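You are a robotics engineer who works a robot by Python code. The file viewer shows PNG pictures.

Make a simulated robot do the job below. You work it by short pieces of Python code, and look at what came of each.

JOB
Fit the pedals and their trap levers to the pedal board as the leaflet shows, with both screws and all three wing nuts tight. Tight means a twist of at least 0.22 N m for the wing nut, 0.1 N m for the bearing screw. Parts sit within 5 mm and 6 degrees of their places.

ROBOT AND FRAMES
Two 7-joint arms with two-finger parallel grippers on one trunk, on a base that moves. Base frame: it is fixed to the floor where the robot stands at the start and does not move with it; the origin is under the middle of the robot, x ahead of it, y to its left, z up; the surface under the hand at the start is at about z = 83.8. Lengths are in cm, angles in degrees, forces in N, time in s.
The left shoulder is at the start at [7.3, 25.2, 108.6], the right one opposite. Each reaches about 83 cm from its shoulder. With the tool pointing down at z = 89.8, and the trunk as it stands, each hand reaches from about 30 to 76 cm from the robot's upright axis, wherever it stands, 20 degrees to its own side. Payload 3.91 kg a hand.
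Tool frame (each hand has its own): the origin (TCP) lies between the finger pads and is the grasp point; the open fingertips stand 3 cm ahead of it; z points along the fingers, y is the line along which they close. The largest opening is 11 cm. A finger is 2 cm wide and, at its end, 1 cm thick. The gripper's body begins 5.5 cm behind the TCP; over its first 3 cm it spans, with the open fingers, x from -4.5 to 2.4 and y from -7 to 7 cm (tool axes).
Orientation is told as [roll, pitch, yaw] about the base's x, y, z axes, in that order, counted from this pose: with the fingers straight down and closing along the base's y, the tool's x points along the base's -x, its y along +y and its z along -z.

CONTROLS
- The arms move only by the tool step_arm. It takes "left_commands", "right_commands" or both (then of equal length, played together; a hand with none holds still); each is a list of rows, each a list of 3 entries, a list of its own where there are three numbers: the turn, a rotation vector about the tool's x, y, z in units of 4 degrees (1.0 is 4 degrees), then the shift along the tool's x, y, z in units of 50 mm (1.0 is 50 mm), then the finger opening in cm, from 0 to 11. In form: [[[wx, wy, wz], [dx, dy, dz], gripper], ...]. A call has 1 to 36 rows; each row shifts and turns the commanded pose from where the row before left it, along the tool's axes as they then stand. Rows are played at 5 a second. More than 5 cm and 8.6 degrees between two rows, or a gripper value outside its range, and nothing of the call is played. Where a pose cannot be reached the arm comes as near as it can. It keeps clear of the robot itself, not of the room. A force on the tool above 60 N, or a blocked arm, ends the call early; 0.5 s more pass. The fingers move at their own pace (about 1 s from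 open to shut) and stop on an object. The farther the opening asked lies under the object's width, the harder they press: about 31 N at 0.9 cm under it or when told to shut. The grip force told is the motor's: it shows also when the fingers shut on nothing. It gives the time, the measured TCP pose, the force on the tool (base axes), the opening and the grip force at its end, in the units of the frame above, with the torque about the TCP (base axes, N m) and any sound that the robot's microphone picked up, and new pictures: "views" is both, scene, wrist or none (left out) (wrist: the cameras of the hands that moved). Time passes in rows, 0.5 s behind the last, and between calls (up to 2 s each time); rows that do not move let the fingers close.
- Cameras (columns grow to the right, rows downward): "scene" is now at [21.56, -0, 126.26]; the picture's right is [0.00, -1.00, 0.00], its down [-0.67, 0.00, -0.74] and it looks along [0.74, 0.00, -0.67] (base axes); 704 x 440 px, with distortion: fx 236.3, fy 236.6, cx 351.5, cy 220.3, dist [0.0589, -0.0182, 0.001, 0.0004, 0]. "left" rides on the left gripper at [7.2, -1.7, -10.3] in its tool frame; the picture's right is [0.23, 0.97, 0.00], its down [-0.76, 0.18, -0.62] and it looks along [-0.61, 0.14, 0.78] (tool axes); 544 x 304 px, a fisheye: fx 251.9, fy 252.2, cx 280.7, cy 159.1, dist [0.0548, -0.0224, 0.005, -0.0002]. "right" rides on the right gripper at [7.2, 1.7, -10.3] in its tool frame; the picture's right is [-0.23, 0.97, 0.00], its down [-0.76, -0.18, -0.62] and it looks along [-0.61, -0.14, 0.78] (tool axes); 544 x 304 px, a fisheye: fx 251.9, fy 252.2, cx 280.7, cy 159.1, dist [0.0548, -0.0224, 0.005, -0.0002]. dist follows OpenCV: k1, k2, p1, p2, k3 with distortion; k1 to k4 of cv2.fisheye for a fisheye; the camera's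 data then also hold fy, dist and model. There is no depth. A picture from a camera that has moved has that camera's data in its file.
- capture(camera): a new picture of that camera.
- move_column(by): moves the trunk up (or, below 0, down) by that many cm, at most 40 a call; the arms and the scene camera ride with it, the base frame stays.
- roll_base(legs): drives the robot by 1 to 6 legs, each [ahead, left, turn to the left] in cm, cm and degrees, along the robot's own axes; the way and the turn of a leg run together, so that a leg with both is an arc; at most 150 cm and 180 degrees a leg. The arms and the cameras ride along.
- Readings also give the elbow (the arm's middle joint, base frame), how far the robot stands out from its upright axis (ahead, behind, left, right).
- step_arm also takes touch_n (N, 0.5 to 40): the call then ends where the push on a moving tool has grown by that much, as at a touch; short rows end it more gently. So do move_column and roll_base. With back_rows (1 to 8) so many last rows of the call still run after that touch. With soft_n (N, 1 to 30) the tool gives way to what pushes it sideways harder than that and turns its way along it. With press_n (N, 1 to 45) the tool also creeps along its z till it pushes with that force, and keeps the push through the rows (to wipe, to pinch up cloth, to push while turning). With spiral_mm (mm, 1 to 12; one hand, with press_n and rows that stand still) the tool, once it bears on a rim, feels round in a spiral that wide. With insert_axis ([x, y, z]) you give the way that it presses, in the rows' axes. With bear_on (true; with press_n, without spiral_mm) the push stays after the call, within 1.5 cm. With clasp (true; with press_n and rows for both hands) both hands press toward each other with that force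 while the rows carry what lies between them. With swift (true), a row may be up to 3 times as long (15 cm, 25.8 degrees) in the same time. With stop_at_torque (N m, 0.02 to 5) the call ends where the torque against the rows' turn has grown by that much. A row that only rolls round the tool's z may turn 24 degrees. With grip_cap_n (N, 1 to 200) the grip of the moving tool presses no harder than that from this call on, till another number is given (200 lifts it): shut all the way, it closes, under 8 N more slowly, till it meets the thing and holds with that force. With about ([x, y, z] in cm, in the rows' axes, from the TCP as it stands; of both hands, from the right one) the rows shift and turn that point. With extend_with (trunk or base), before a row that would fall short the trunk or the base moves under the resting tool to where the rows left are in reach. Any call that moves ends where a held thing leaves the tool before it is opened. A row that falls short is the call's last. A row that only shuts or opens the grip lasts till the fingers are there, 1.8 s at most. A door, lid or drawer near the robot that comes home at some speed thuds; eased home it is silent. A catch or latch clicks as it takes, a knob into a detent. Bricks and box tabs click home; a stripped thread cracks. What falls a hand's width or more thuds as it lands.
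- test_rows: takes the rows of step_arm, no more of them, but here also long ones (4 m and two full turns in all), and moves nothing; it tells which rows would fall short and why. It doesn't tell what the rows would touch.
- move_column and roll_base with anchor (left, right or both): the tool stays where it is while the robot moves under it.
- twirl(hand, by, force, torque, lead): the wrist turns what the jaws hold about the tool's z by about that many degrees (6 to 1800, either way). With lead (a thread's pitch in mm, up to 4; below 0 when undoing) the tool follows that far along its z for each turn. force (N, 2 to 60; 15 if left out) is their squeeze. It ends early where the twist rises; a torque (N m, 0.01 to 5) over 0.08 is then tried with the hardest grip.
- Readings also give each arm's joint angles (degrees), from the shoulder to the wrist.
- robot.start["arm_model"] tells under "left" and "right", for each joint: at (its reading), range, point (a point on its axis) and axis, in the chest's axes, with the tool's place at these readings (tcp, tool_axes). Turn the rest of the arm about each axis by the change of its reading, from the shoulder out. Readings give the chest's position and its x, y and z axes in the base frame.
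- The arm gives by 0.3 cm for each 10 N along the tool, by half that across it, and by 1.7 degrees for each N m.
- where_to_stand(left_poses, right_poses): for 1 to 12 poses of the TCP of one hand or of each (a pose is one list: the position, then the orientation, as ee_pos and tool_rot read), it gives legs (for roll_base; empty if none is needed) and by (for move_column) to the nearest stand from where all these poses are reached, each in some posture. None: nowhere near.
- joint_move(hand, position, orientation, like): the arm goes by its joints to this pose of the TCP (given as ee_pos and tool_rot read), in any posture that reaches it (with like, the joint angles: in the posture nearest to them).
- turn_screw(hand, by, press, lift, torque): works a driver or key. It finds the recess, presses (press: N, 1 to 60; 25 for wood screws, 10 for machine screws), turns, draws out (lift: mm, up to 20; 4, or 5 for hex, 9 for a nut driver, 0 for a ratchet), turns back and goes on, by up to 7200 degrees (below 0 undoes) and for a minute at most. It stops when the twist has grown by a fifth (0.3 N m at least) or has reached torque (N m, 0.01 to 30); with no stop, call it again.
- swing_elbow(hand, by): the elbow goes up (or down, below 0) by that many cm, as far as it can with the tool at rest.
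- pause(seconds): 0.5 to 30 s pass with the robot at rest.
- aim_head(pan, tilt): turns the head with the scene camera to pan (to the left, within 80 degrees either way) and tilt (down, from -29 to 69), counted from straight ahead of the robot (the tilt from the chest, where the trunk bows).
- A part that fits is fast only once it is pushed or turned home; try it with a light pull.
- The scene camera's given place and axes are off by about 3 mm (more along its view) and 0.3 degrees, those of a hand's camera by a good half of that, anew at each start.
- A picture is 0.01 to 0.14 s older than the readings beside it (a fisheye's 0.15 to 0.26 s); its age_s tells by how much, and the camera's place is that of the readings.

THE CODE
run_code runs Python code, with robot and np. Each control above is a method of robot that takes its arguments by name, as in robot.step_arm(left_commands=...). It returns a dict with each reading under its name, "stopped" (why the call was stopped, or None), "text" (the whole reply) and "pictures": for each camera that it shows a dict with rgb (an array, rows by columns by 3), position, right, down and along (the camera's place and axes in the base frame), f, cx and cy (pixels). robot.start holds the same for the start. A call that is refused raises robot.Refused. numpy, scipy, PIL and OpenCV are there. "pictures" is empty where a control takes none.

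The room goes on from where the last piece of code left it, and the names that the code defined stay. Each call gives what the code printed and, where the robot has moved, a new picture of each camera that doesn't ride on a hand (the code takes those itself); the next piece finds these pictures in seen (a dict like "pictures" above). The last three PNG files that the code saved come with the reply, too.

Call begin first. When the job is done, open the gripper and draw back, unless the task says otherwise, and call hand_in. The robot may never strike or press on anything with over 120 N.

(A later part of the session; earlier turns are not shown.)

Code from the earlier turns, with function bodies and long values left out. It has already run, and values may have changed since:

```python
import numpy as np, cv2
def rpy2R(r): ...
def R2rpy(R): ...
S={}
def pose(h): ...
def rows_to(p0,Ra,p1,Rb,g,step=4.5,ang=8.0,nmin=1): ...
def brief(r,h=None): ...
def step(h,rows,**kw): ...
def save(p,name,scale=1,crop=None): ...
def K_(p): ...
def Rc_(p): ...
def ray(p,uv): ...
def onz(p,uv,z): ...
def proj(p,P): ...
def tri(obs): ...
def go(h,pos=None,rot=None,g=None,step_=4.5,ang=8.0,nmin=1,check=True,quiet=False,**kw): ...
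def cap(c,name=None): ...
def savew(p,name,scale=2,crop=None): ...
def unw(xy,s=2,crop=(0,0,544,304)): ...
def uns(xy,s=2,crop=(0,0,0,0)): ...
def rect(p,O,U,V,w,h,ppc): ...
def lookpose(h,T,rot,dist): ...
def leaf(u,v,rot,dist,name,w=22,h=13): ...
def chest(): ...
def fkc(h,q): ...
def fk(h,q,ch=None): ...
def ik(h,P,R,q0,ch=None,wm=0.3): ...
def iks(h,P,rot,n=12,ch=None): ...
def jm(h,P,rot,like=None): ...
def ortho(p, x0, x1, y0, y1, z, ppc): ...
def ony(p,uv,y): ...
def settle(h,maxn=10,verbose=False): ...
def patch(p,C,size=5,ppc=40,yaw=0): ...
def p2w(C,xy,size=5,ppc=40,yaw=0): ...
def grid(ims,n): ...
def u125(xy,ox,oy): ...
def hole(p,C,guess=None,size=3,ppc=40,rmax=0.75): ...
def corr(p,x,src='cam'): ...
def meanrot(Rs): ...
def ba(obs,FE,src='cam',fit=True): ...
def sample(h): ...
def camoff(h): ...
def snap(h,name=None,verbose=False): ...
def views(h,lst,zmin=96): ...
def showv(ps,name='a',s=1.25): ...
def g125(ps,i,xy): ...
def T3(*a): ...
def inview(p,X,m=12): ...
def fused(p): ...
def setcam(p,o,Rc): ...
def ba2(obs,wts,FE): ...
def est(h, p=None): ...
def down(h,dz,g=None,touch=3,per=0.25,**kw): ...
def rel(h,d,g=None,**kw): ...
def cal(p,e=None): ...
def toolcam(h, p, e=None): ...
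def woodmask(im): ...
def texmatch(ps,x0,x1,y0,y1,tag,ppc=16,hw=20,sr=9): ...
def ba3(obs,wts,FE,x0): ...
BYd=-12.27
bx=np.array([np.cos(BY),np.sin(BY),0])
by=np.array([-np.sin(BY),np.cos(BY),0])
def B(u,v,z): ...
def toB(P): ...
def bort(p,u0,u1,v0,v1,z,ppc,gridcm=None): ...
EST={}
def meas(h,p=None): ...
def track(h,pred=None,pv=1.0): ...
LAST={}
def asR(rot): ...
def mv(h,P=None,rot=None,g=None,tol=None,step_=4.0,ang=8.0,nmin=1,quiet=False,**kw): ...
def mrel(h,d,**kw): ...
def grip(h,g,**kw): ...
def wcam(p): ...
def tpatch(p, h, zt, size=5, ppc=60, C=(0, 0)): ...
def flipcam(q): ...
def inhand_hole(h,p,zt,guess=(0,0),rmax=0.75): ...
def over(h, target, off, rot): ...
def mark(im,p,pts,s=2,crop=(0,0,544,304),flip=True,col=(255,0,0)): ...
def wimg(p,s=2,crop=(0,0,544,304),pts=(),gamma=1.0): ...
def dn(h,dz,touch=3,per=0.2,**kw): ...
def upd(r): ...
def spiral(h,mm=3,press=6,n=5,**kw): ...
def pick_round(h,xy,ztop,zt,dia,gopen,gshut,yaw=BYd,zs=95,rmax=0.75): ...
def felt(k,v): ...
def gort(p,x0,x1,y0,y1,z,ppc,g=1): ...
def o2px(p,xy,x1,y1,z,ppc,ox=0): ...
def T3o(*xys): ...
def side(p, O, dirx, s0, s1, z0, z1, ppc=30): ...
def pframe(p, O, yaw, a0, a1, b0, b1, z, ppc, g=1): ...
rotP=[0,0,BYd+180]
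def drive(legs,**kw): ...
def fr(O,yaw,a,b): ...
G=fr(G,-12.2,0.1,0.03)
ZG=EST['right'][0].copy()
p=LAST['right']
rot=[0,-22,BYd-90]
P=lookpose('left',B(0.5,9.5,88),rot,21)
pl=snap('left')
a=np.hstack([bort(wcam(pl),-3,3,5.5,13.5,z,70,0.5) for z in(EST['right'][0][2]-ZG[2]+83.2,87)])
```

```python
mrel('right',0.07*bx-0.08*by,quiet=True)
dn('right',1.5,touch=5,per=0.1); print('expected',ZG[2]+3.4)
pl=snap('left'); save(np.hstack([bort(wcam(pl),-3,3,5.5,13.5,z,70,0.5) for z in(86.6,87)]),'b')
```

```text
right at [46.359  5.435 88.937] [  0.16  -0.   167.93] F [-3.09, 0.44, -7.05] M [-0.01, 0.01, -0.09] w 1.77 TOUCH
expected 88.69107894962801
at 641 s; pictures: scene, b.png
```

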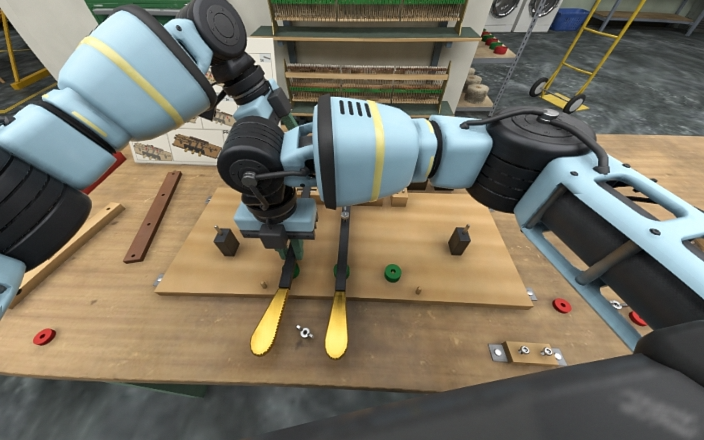

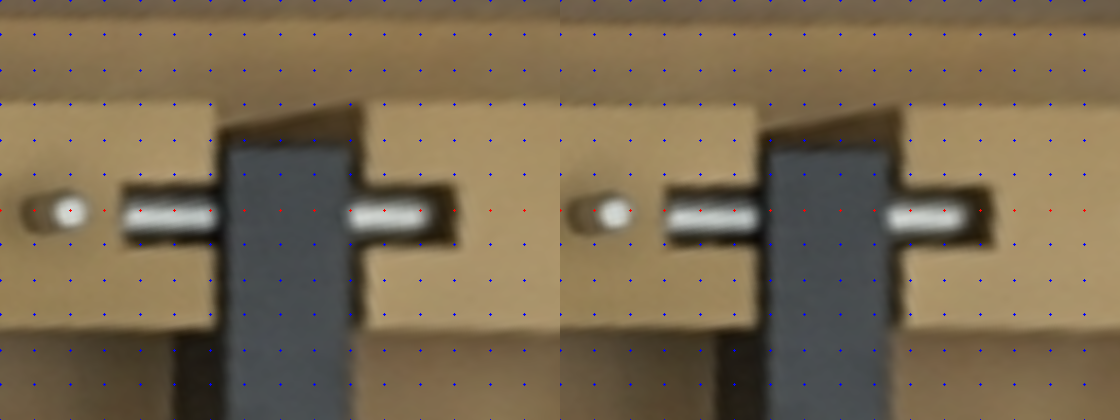

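```python
mrel('right',-0.09*bx,quiet=True)
dn('right',0.5,touch=5,per=0.05); print('expected',ZG[2]+3.4,toB(EST['right'][0]))
assert abs(EST['right'][0][2]-ZG[2]-3.4)<0.15
grip('right',4.0); mrel('right',[0,0,9],step_=1.5,quiet=True)
pl=snap('left'); save(bort(wcam(pl),-22,3,-3,15,86.6,40,1),'b')
mv('left',B(-5,30,101),[0,0,BYd-90],quiet=True); mv('left',[40,42,102],[0,0,-40],quiet=True)
mv('right',[56,-28,101],[0,0,-117],quiet=True)
r=drive([[10.3,-3,0]])
```

```text
right at [46.293  5.402 88.523] [  0.07   0.07 168.01] F [-0.16, 1.7, -2.57] M [0.04, -0.07, 0.01] w 1.77 free
expected 88.69107894962801 [-17.216   9.377  88.523]
Traceback (most recent call last):
  File "code62", line 4, in <module>
    assert abs(EST['right'][0][2]-ZG[2]-3.4)<0.15
           ^^^^^^^^^^^^^^^^^^^^^^^^^^^^^^^^^^^^^^
AssertionError
at 647 s; pictures: scene
```

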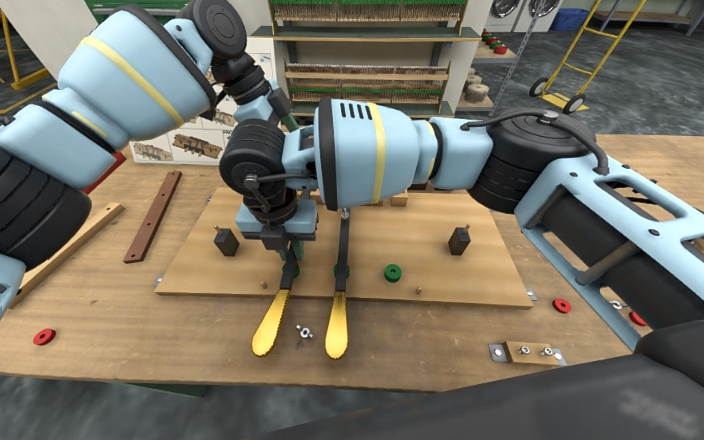

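```python
grip('right',4.0); mrel('right',[0,0,9],step_=1.5,quiet=True)
pl=snap('left'); save(bort(wcam(pl),-22,3,-3,15,86.6,40,1),'b')
mv('left',B(-5,30,101),[0,0,BYd-90],quiet=True); mv('left',[40,42,102],[0,0,-40],quiet=True)
mv('right',[56,-28,101],[0,0,-117],quiet=True)
r=drive([[10.5,-3,0]])
GA=np.array([77.25,-32.1])
mv('right',[73,-30,96],[0,-10,-30],g=7,quiet=True); pa=LAST['right']
print(S['right_joint angles'])
save(np.hstack([pframe(wcam(pa),GA,-117.1,-20,17,-4,4,z,30) for z in(83.2,85.35)]),'a')
```

```text
grip 3.98 0.1 [-0.19, -0.34, 0.15] None
None [10.0, -3.04, -0.3] [15.53, -2.86, 110.04] [50.13, 39.05, 102.13] [66.33, -30.67, 101.08] [0.0, -0.1, -0.8]
[123.6, 38.0, -84.9, 79.2, -98.3, 94.0, -109.5]
at 677 s; pictures: scene, b.png, a.png
```

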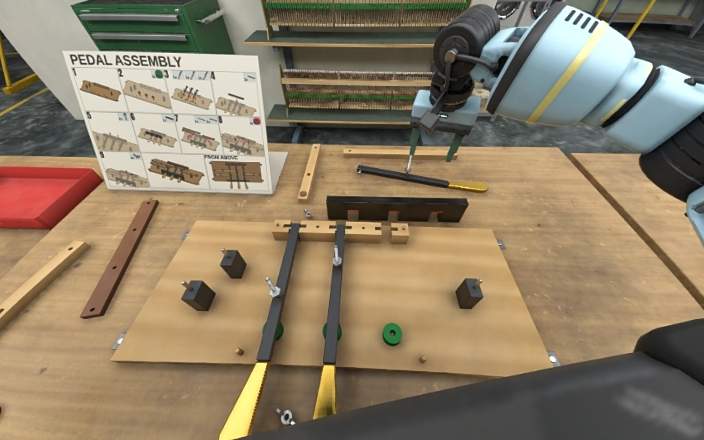

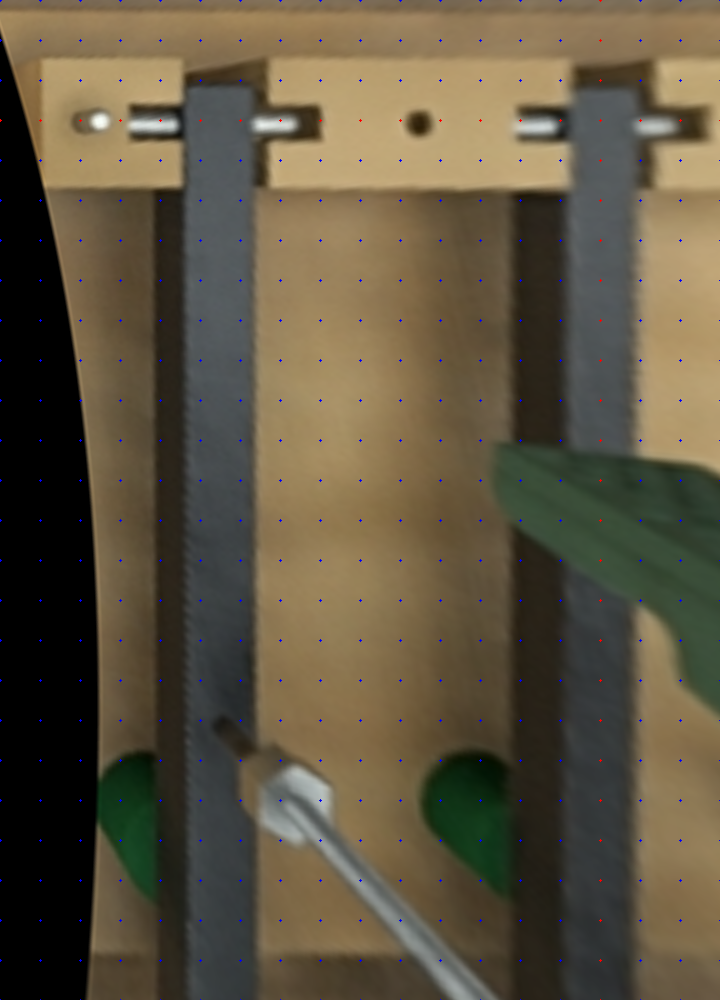

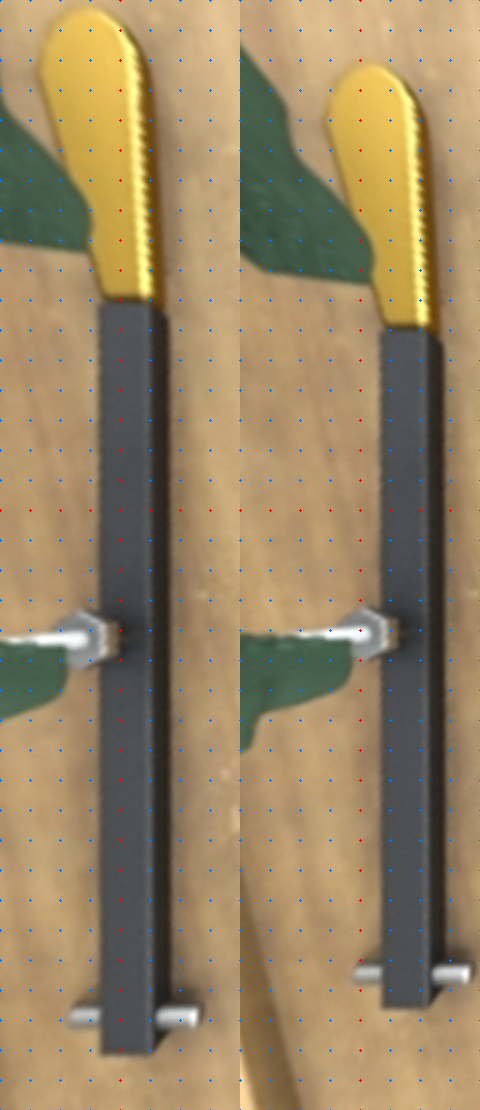

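```python
G=fr(GA,-117.1,0.0,-0.2)
mv('right',[*G,96],[0,0,-117.05],g=4.5,quiet=True)
mv('right',[*G,89.5],[0,0,-117.05],tol=0.1,step_=2); print(S['right_joint angles'])
p=LAST['right']
save(np.hstack([pframe(wcam(p),G,-117.05,-8,8,-4,4,z,50) for z in(83.2,85.35)]),'a')
```

```text
right at [ 77.074 -32.059  89.516] [  -0.31   -0.42 -117.01] F [0.27, 0.01, 0.18] w 4.45 gf 0.0
[117.4, 28.4, -84.1, 51.7, -94.9, 92.3, -40.0]
at 691 s; pictures: scene, a.png
```

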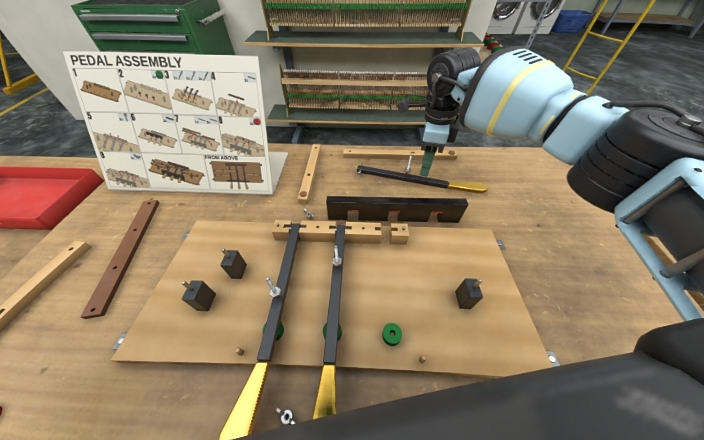

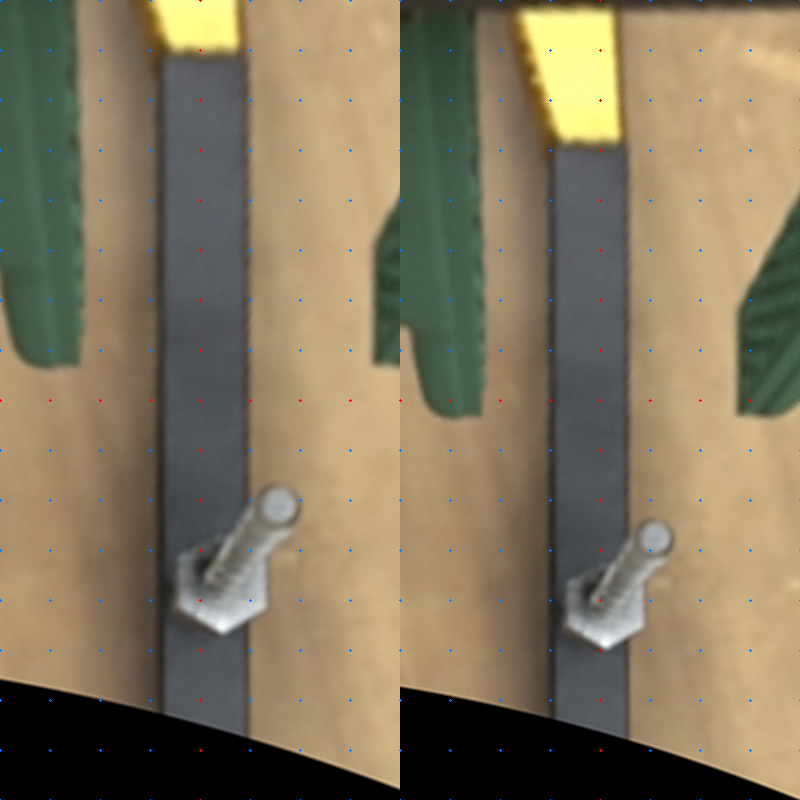

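```python
G=fr(G,-117.05,0.0,-0.08)
mv('right',[*G,85.25],[0,0,-117.0],tol=0.08,step_=1,touch_n=5)
grip('right',0); ZG=EST['right'][0].copy(); print(ZG,R2rpy(EST['right'][1]))
mrel('right',[0,0,1.5],step_=0.5); print(S['right_moment'])
p=LAST['right']
save(np.hstack([tpatch(p,'right',ZG[2]-z,8,60,C=(2,0)) for z in(83.2,85.35)]),'b')
```

```text
right at [ 77.02  -31.971  85.292] [   0.04    0.1  -116.96] F [-0.47, -0.12, -0.02] w 4.45 gf 0.0
grip 1.8 31.1 [0.96, -0.21, 0.25] None
[ 77.032 -31.971  85.311] [   0.049    0.099 -116.961]
right at [ 77.117 -31.987  86.797] [  -0.03    0.19 -116.97] F [0.33, 0.33, -7.35] w 1.8 gf 31.0
[0.05, -0.01, -0.02]
at 705 s; pictures: scene, b.png
```

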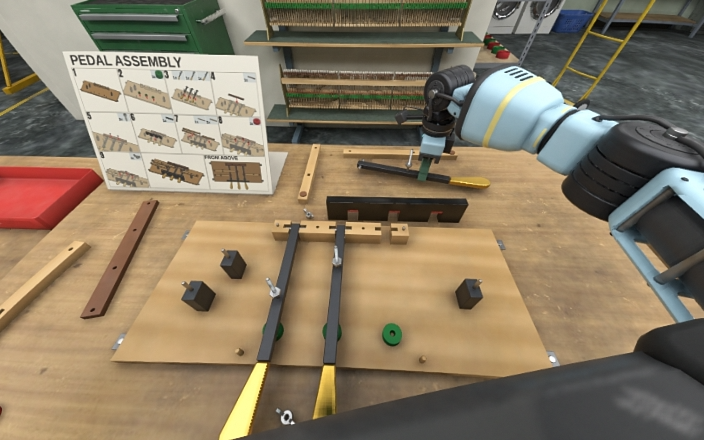

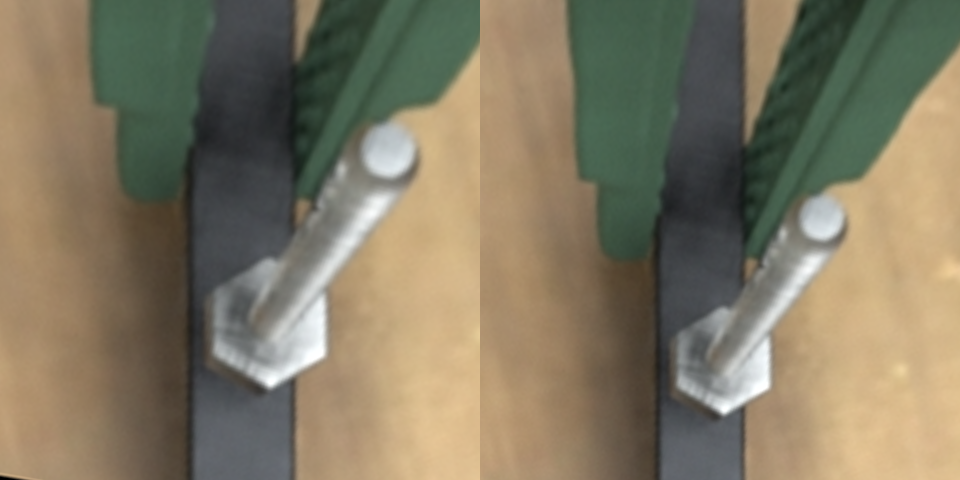

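```python
mv('right',[75,-32,96.5],[0,0,-117],step_=2,quiet=True)
mv('right',[64,-32,97],rotP,step_=2,ang=5,quiet=True); print(S['right_joint angles'],S['right_moment'])
r=drive([[-10.2,3,0]])
mv('right',B(-17.02,-9.5,97),rotP,step_=2.2,quiet=True)
mv('right',B(-17.02,-9.5,91.4),rotP,step_=1.5,tol=0.08)
mv('left',B(-2,28,102),[0,0,BYd-90],quiet=True)
rot=[0,-22,BYd-90]; P=lookpose('left',B(0.5,-9.5,88),rot,22)
mv('left',P+[0,0,1],rot,g=11)
pl=LAST['left']; track('right',EST['right'][:2],0.04**2); print(toB(EST['right'][0]))
save(wimg(pl,2.5),'a')
save(np.hstack([bort(wcam(pl),-4,3,-13.5,-5.5,z,80,0.5) for z in(EST['right'][0][2]-ZG[2]+83.2,87)]),'b')
```

```text
[122.7, 50.5, -80.8, 96.9, -87.1, 100.5, 59.1] [0.02, -0.05, -0.03]
None [-0.31, -0.26, 0.3] [5.22, 0.04, 110.12] [39.74, 42.09, 102.05] [53.39, -28.84, 97.17] [-0.5, -0.6, -7.2]
right at [ 42.51  -13.11   91.415] [  0.2   -0.35 167.8 ] F [0.25, 0.1, -7.62] w 1.8 gf 31.2
Traceback (most recent call last):
  File "code66", line 9, in <module>
    mv('left',P+[0,0,1],rot,g=11)
    ~~^^^^^^^^^^^^^^^^^^^^^^^^^^^
  File "code36", line 25, in mv
    if 'would fall short' in t['text']: raise RuntimeError('NOT MOVED: '+t['text'])
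                                        ^^^^^^^^^^^^^^^^^^^^^^^^^^^^^^^^^^^^^^^^^^^
RuntimeError: NOT MOVED: left hand would fall short: row 9 (row 9: the arm would meet the robot's body; short by 3.4 cm and 2.0 degrees; no clear posture reaches the last pose from here; it does with the base 0.0 cm ahead and -10.0 to the left; it does with the tool turned by [-3.0, -14.0, 6.0] degrees about the base axes; with extend_with the robot looks for a place from which the rows are in reach)
at 734 s; pictures: scene
```

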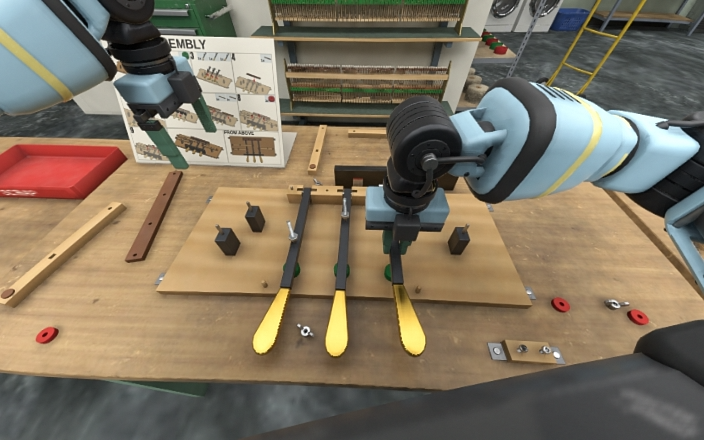

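```python
mv('left',B(2,-1,99),[0,-22,BYd-90],g=11)
pl=LAST['left']; track('right',EST['right'][:2],0.04**2); print(toB(EST['right'][0]),R2rpy(EST['right'][1]))
save(wimg(pl,2.5),'a')
save(np.hstack([bort(wcam(pl),-4,3,-13.5,-5.5,z,80,0.5) for z in(EST['right'][0][2]-ZG[2]+83.2,87)]),'b')
```

```text
Traceback (most recent call last):
  File "code67", line 2, in <module>
    mv('left',B(2,-1,99),[0,-22,BYd-90],g=11)
    ~~^^^^^^^^^^^^^^^^^^^^^^^^^^^^^^^^^^^^^^^
  File "code36", line 25, in mv
    if 'would fall short' in t['text']: raise RuntimeError('NOT MOVED: '+t['text'])
                                        ^^^^^^^^^^^^^^^^^^^^^^^^^^^^^^^^^^^^^^^^^^^
RuntimeError: NOT MOVED: left hand would fall short: row 8 (row 8: the arm would meet the robot's body; short by 1.0 cm and 1.0 degrees; no clear posture reaches the last pose from here; it does with the base 10.0 cm ahead and 0.0 to the left; it does with the tool turned by [-3.0, -14.0, 6.0] degrees about the base axes; with extend_with the robot looks for a place from which the rows are in reach)
at 734 s; pictures: scene
```

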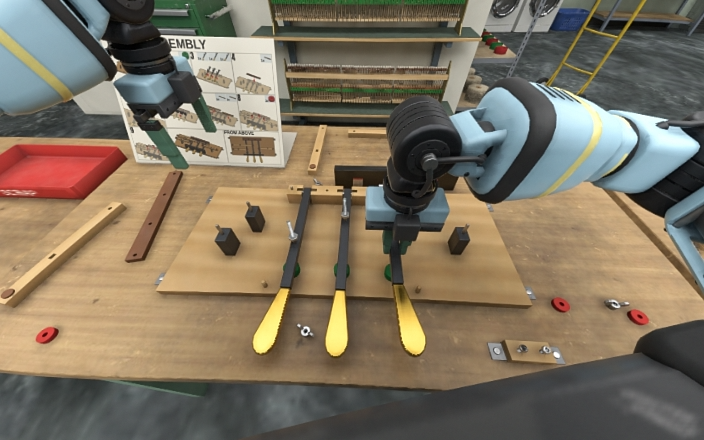

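```python
mv('left',B(1,3,98),[0,-25,BYd-90],g=11)
pl=LAST['left']; track('right',EST['right'][:2],0.04**2); print(toB(EST['right'][0]),R2rpy(EST['right'][1]))
save(wimg(pl,2.5),'a')
save(np.hstack([bort(wcam(pl),-4,3,-13.5,-5.5,z,80,0.5) for z in(EST['right'][0][2]-ZG[2]+83.2,87)]),'b')
```

```text
left at [62.66  -4.726 98.611] [  -0.02  -25.12 -102.18] F [0.08, -0.39, 0.18] w 11.0 gf 0.1
[-16.968  -9.477  91.414] [  0.221  -0.406 167.833]
at 739 s; pictures: scene, a.png, b.png
```

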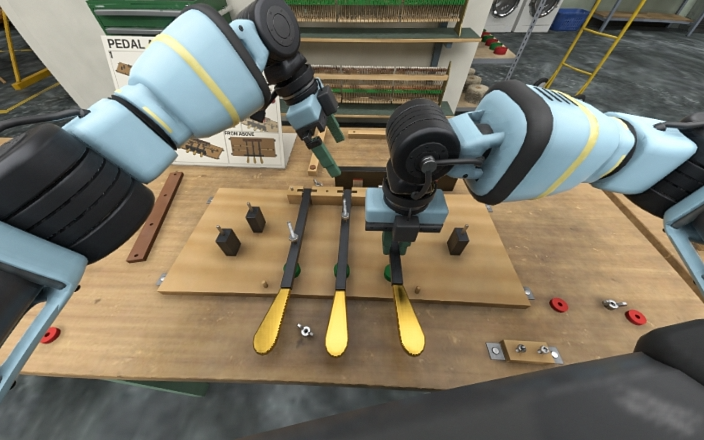

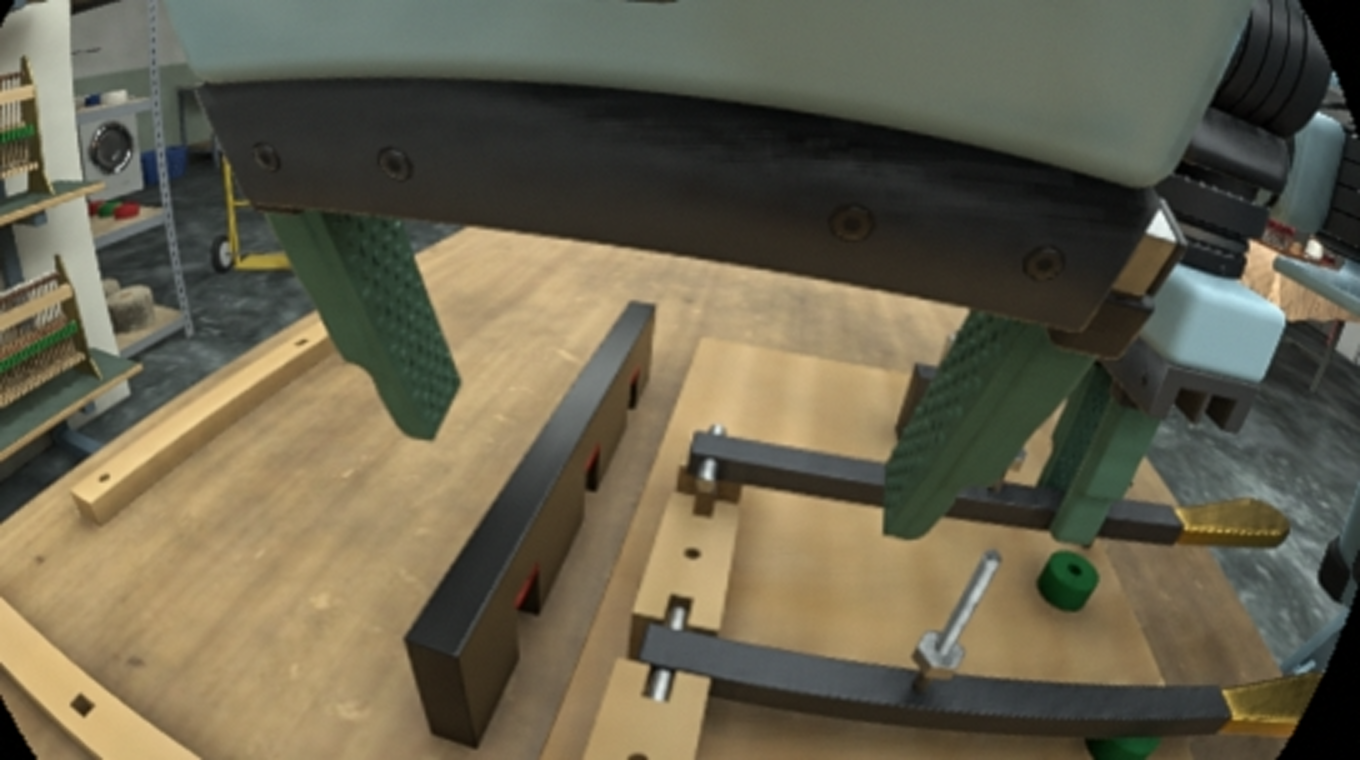

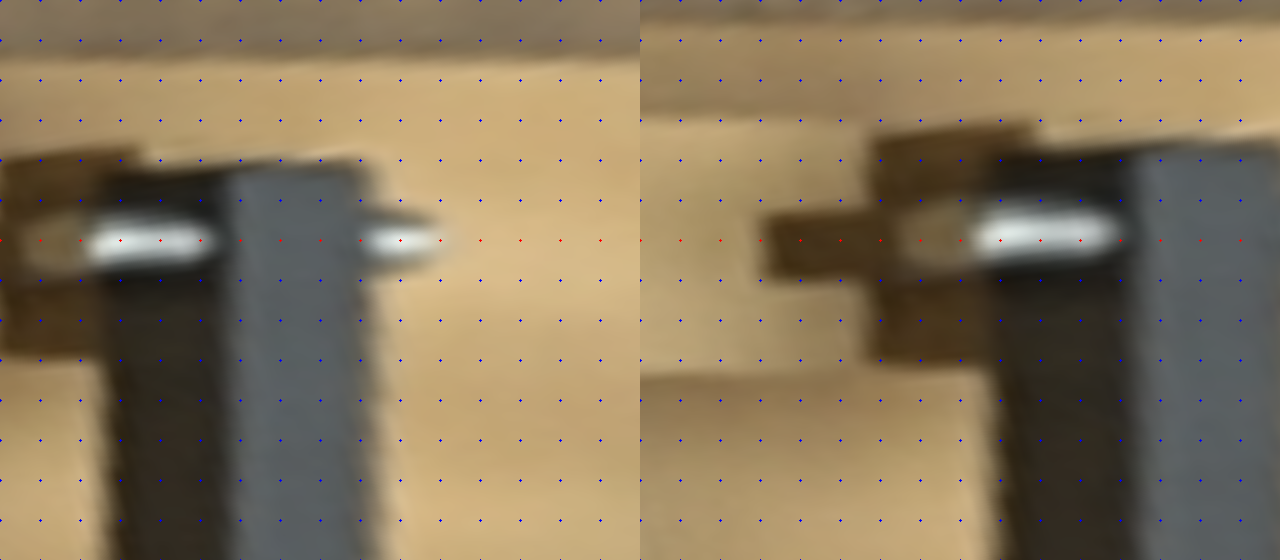

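```python
mv('right',B(-17.04,-9.5,90.9),rotP,tol=0.07,step_=0.5)
pl=snap('left')
a=side(wcam(pl),B(0,-8.6,0),bx,-26,3,85,92,45)
a2=side(wcam(pl),B(0,0.9,0),bx,-26,3,83,90,45)
save(np.vstack([a,a2]),'a')
p=LAST['right']
save(np.hstack([tpatch(p,'right',ZG[2]-z,8,60,C=(2,0)) for z in(83.2,85.35)]),'b')
```

```text
right at [ 42.479 -13.069  90.921] [ -0.32   0.19 167.33] F [-0.02, -0.45, -7.21] w 1.8 gf 30.7
at 751 s; pictures: scene, a.png, b.png
```

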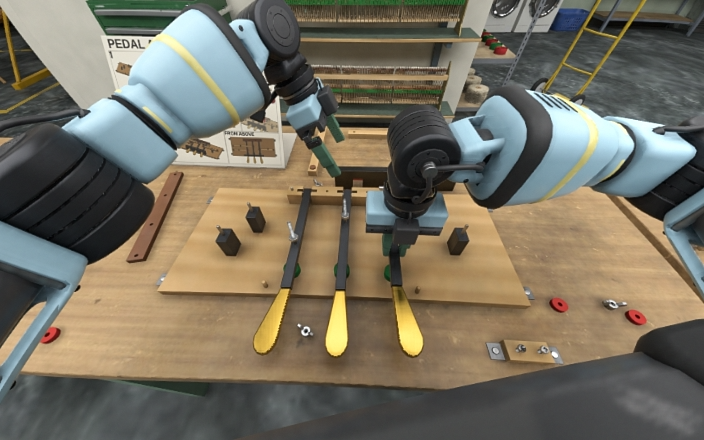

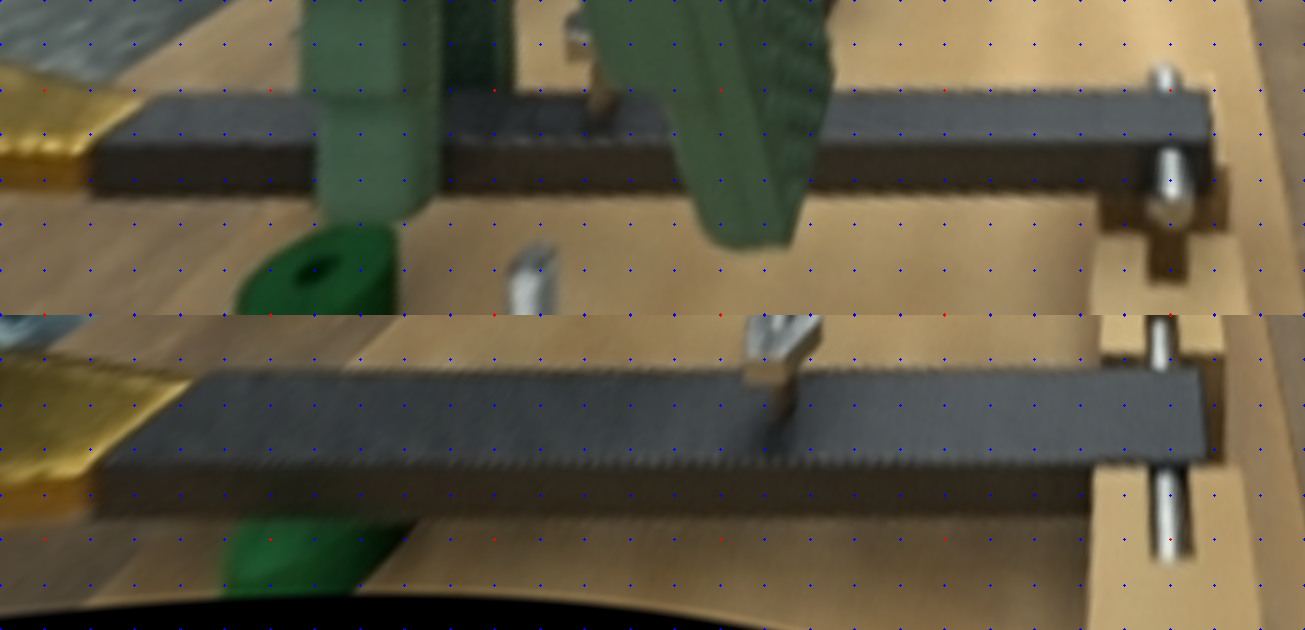

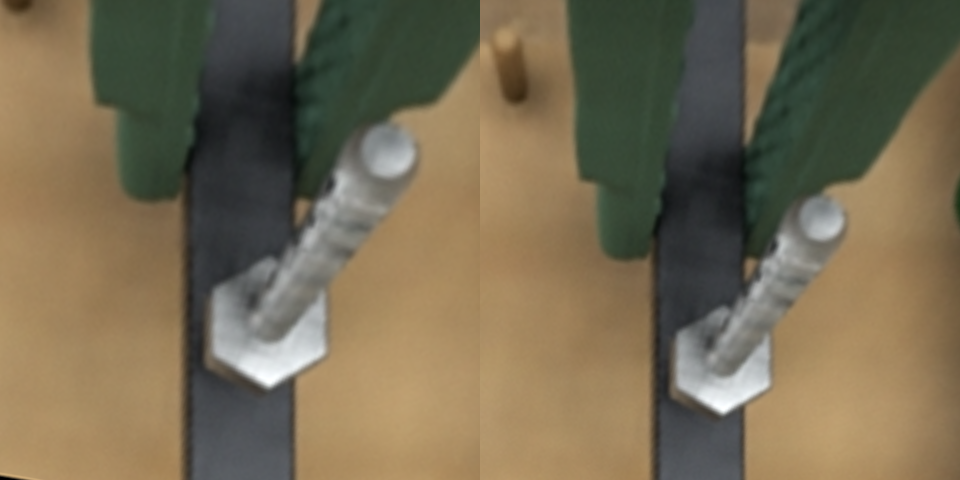

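```python
hp=np.array([17.02,0,ZG[2]-82.6])
def poi(h,o): return EST[h][0]+EST[h][1]@np.array(o)
print(toB(poi('right',hp)))
e=B(0,-9.5,0)-poi('right',hp); e[2]=-0.3
mrel('right',e); print(toB(poi('right',hp)))
dn('right',0.7,touch=2.5,per=0.1); print(toB(poi('right',hp)))
pl=snap('left'); save(np.hstack([bort(wcam(pl),-3,3,-13.5,-5.5,z,70,0.5) for z in(EST['right'][0][2]-ZG[2]+83.2,87)]),'a')
```

```text
[ 0.011 -9.586 88.266]
right at [ 42.514 -12.981  90.596] [ -0.34   0.24 167.45] F [-0.04, 0.03, -7.57] w 1.8 gf 31.0
[ 0.029 -9.458 87.956]
right at [ 42.519 -13.007  89.936] [ -0.35   0.21 167.38] F [0.08, 0.12, -7.45] M [0.01, -0.02, -0.01] w 1.8 free
[ 0.038 -9.5   87.287]
at 757 s; pictures: scene, a.png
```

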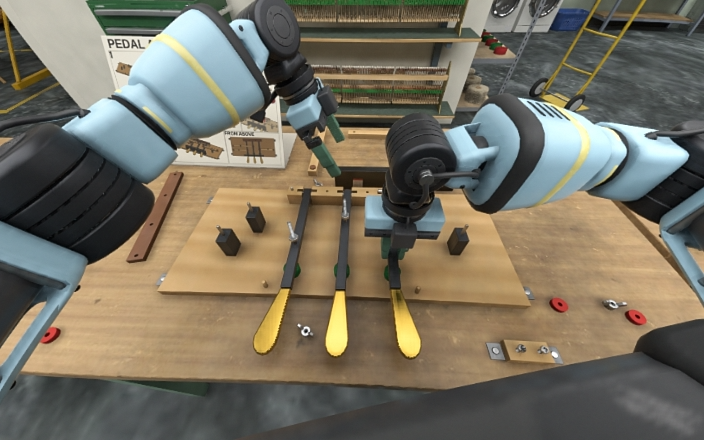

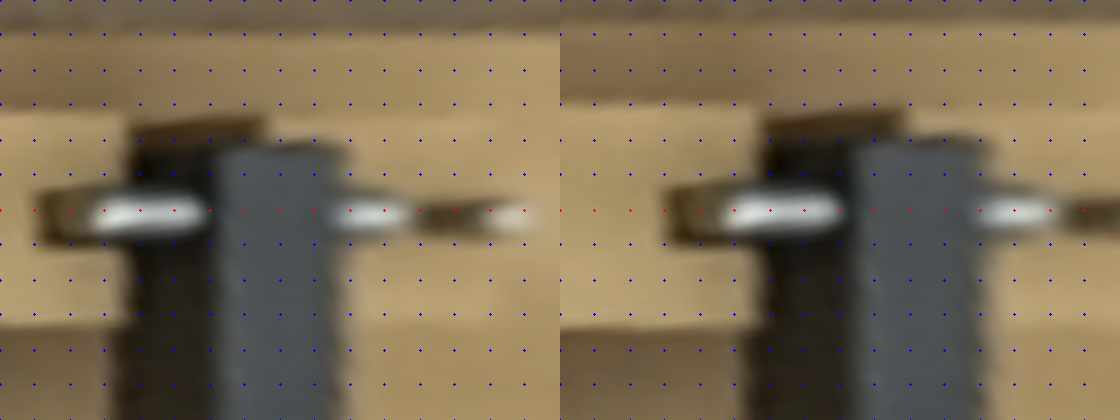

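```python
mrel('right',-0.04*bx,quiet=True)
dn('right',1.5,touch=5,per=0.1); print('expected',ZG[2]+3.4,toB(EST['right'][0]))
pl=snap('left'); save(np.hstack([bort(wcam(pl),-3,3,-13.5,-5.5,z,70,0.5) for z in(86.6,87)]),'b')
```

```text
right at [ 42.441 -12.977  88.669] [ -0.37   0.18 167.48] F [-0.58, 0.68, -6.08] M [0.04, -0.05, 0.02] w 1.8 TOUCH
expected 88.71124488356162 [-17.074  -9.4    88.669]
at 765 s; pictures: scene, b.png
```

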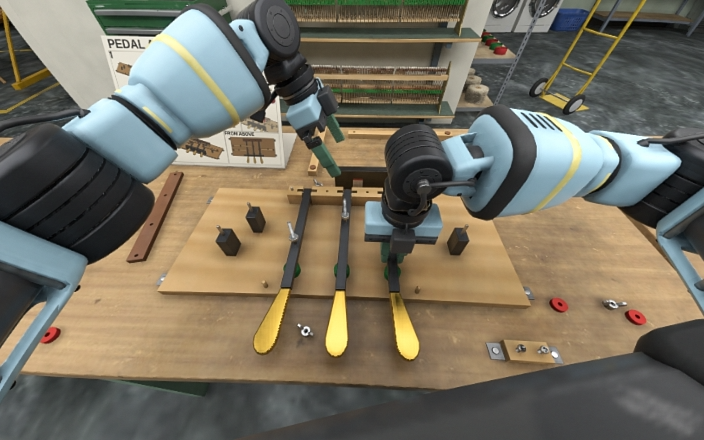

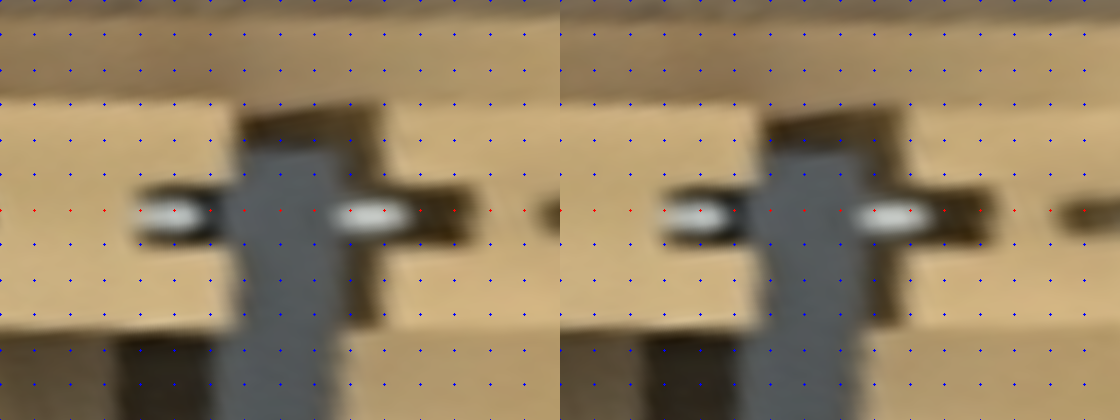

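```python
grip('right',4.0); mrel('right',[0,0,10],step_=1.5,quiet=True)
mv('right',[45,-36,101],[0,0,-102],quiet=True)
mv('left',B(-3,25,101),[0,0,BYd-90],quiet=True)
GC=np.array([67.08,36.93])
mv('left',[*GC,94],[0,-5,-90],g=8,quiet=True); p=LAST['left']; print(S['left_joint angles'])
save(pframe(wcam(p),GC,0,-16,16,-4,4,83.0,33),'a')
for a in(-13,-4.75,4.75,13):
    uv,d,W=hole(wcam(p),[GC[0]+a,GC[1],83.0]); print(W,d)
```

```text
grip 3.98 0.1 [-0.5, 0.14, 0.12] None
[120.3, 32.6, -79.1, 43.1, 86.9, -96.3, -79.7]
[53.998 36.992 83.   ] 0.6492440361938983
[62.266 36.972 83.   ] 0.6774151879888093
[71.795 36.941 83.   ] 0.6794539849564922
[80.068 36.913 83.   ] 0.6574473240736296
at 785 s; pictures: scene, a.png
```

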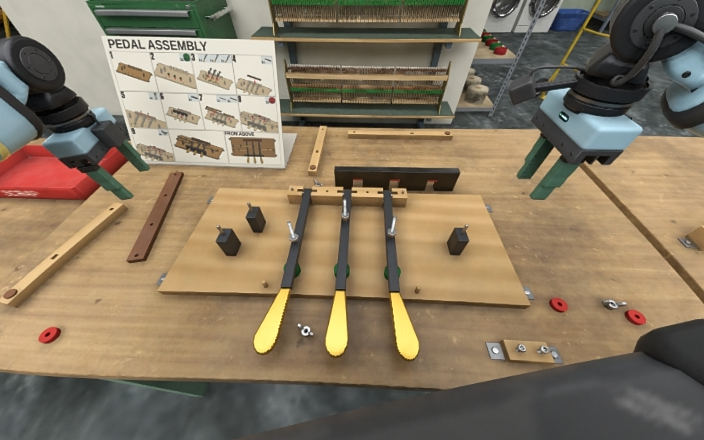

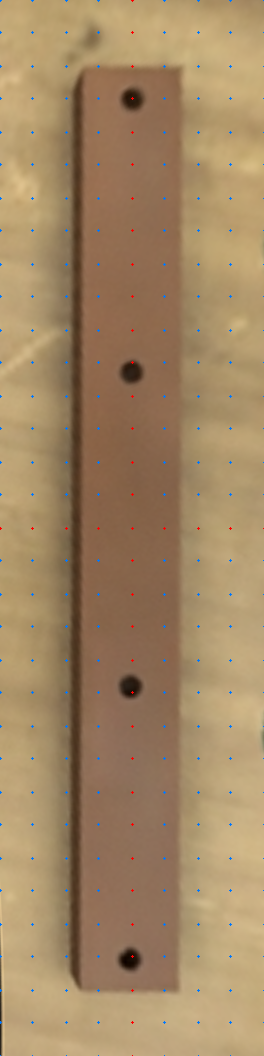

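```python
GC=np.array([67.04,36.95])
mv('left',[*GC,92],[0,0,-0.17],g=5.5,quiet=True); print(S['left_joint angles'])
mv('left',[*GC,85.2],[0,0,-0.17],tol=0.08,step_=1.5)
uv,d,W=hole(wcam(LAST['left']),[GC[0]-4.75,GC[1],83.0]); print(W,d)
grip('left',0); ZG=EST['left'][0].copy(); RG=EST['left'][1].copy(); print(ZG,R2rpy(RG))
mrel('left',[0,0,3],step_=1)
p=LAST['left']; print(inhand_hole('left',p,ZG[2]-83,guess=(4.75,0)))
save(tpatch(p,'left',ZG[2]-83,10,70,C=(2.5,0)),'b')
```

```text
[119.4, 32.1, -79.6, 45.5, 82.3, -96.1, 12.6]
left at [67.024 37.011 85.208] [ 0.07  0.02 -0.16] F [-0.2, -0.35, -0.09] w 5.48 gf 0.1
[62.193 36.977 83.   ] 0.6884479840390372
grip 2.91 31.0 [0.11, -0.25, 0.46] None
[67.019 37.031 85.217] [ 0.057  0.017 -0.175]
left at [67.049 37.029 88.206] [ 0.08 -0.04 -0.21] F [0.23, -0.04, -0.59] w 2.91 gf 30.8
(array([4.701, 0.081, 2.217]), np.float64(0.5008120556380005))
at 804 s; pictures: scene, b.png
```

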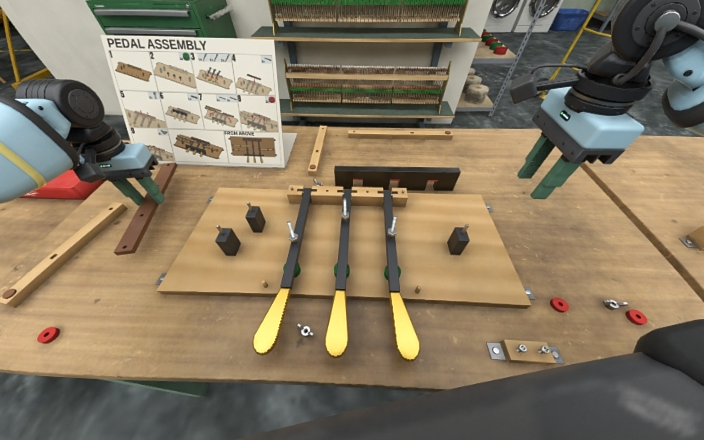

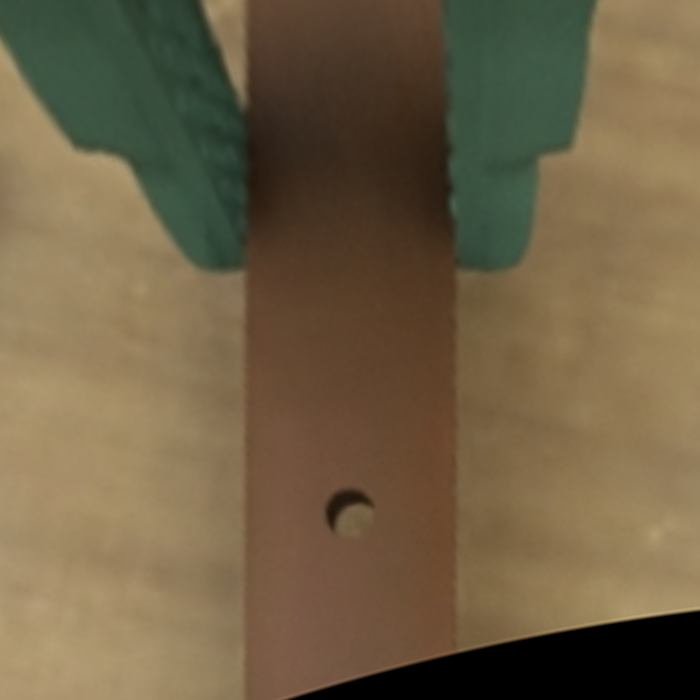

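```python
rotC=[0,0,BYd-90]
mv('left',[64,35,98],[0,0,-10],step_=3,quiet=True)
mv('left',B(-1,18,98.2),rotC,step_=3,quiet=True)
mv('left',B(0,-0.06,98),rotC,step_=3,quiet=True)
mv('left',B(0,-0.06,92.2),rotC,step_=2,tol=0.08)
rot=[0,-20,35]; P=lookpose('right',B(0,-13,88),rot,21); print(toB(P))
mv('right',B(-10,-26,100),[0,0,-12],g=11,quiet=True)
mv('right',P,rot,g=11)
pr=LAST['right']; track('left',EST['left'][:2],0.04**2); print(toB(EST['left'][0]),R2rpy(EST['left'][1]))
zt=EST['left'][0][2]-ZG[2]+83
save(wimg(pr,2.5),'a')
save(np.vstack([bort(wcam(pr),-3,3,-16,0,z,60,0.5) for z in(zt,87)]),'b')
for v in(-13,-4.75):
    uv,d,W=hole(wcam(pr),B(0,v,zt)); print(toB(W),d)
```

```text
Traceback (most recent call last):
  File "code74", line 5, in <module>
    mv('left',B(0,-0.06,98),rotC,step_=3,quiet=True)
    ~~^^^^^^^^^^^^^^^^^^^^^^^^^^^^^^^^^^^^^^^^^^^^^^
  File "code36", line 25, in mv
    if 'would fall short' in t['text']: raise RuntimeError('NOT MOVED: '+t['text'])
                                        ^^^^^^^^^^^^^^^^^^^^^^^^^^^^^^^^^^^^^^^^^^^
RuntimeError: NOT MOVED: left hand would fall short: row 7 (row 7: the arm would meet the robot's body; short by 2.7 cm and 0.0 degrees; no clear posture reaches the last pose from here; it does with the base 10.0 cm ahead and 0.0 to the left; it does with the tool turned by [-3.0, -15.0, 0.0] degrees about the base axes; with extend_with the robot looks for a place from which the rows are in reach)
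at 812 s; pictures: scene
```

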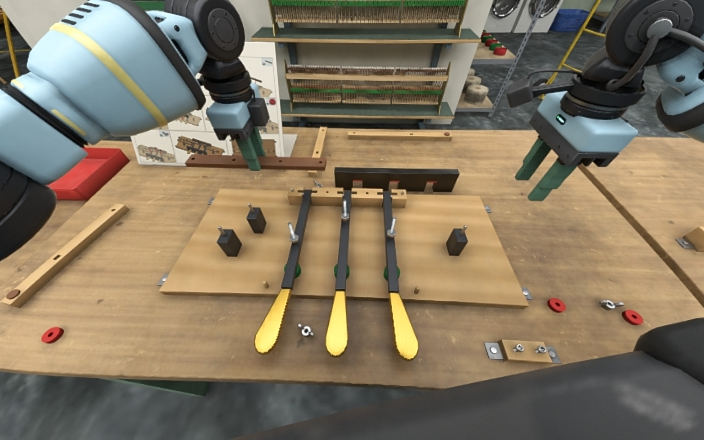

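```python
def drive_to(xy,hd,**kw):
    x,y,h=S['robot x, y, heading']; d=np.array(xy[:2])-[x,y]; c,s=np.cos(np.radians(h)),np.sin(np.radians(h))
    legs=[[float(c*d[0]+s*d[1]),float(-s*d[0]+c*d[1]),0]]
    if abs(hd-h)>0.7: legs.append([0,0,float(hd-h)])
    return drive(legs,**kw)
drive_to(B(-56,0,0),BYd)
mv('left',B(0,-0.06,98),rotC,step_=3,quiet=True)
mv('left',B(0,-0.06,92.2),rotC,step_=2,tol=0.08); print(S['left_joint angles'])
rot=[0,-20,35]; P=lookpose('right',B(0,-13,88),rot,21); print(toB(P))
mv('right',B(-10,-26,100),[0,0,-12],g=11,quiet=True)
mv('right',P,rot,g=11)
pr=LAST['right']; track('left',EST['left'][:2],0.04**2); print(toB(EST['left'][0]),R2rpy(EST['left'][1]))
zt=EST['left'][0][2]-ZG[2]+83
save(wimg(pr,2.5),'a')
save(np.vstack([bort(wcam(pr),-3,3,-16,0,z,60,0.5) for z in(zt,87)]),'b')
for v in(-13,-4.75):
    uv,d,W=hole(wcam(pr),B(0,v,zt)); print(toB(W),d)
```

```text
None [6.53, 4.94, -13.2] [11.73, 3.64, 110.31] [71.45, 0.47, 98.43] [42.56, -40.28, 100.96] [-0.8, 0.0, 0.6]
left at [61.112 -7.516 92.214] [   0.07   -0.16 -102.28] F [-0.04, -0.36, -0.75] w 2.91 gf 31.2
[116.6, 7.7, -79.3, 73.7, 83.3, -98.4, -24.0]
[ -1.294 -14.431  97.781]
right at [ 56.669 -20.968  97.916] [  0.15 -20.09  35.15] F [-0.02, 0.03, 0.23] w 11.0 gf 0.2
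[ 0.019 -0.107 92.212] [   0.075   -0.16  -102.284]
[ -0.006 -13.005  89.995] 0.6604992229001663
[-0.03  -4.727 89.995] 0.6846733644873224
at 837 s; pictures: scene, a.png, b.png
```

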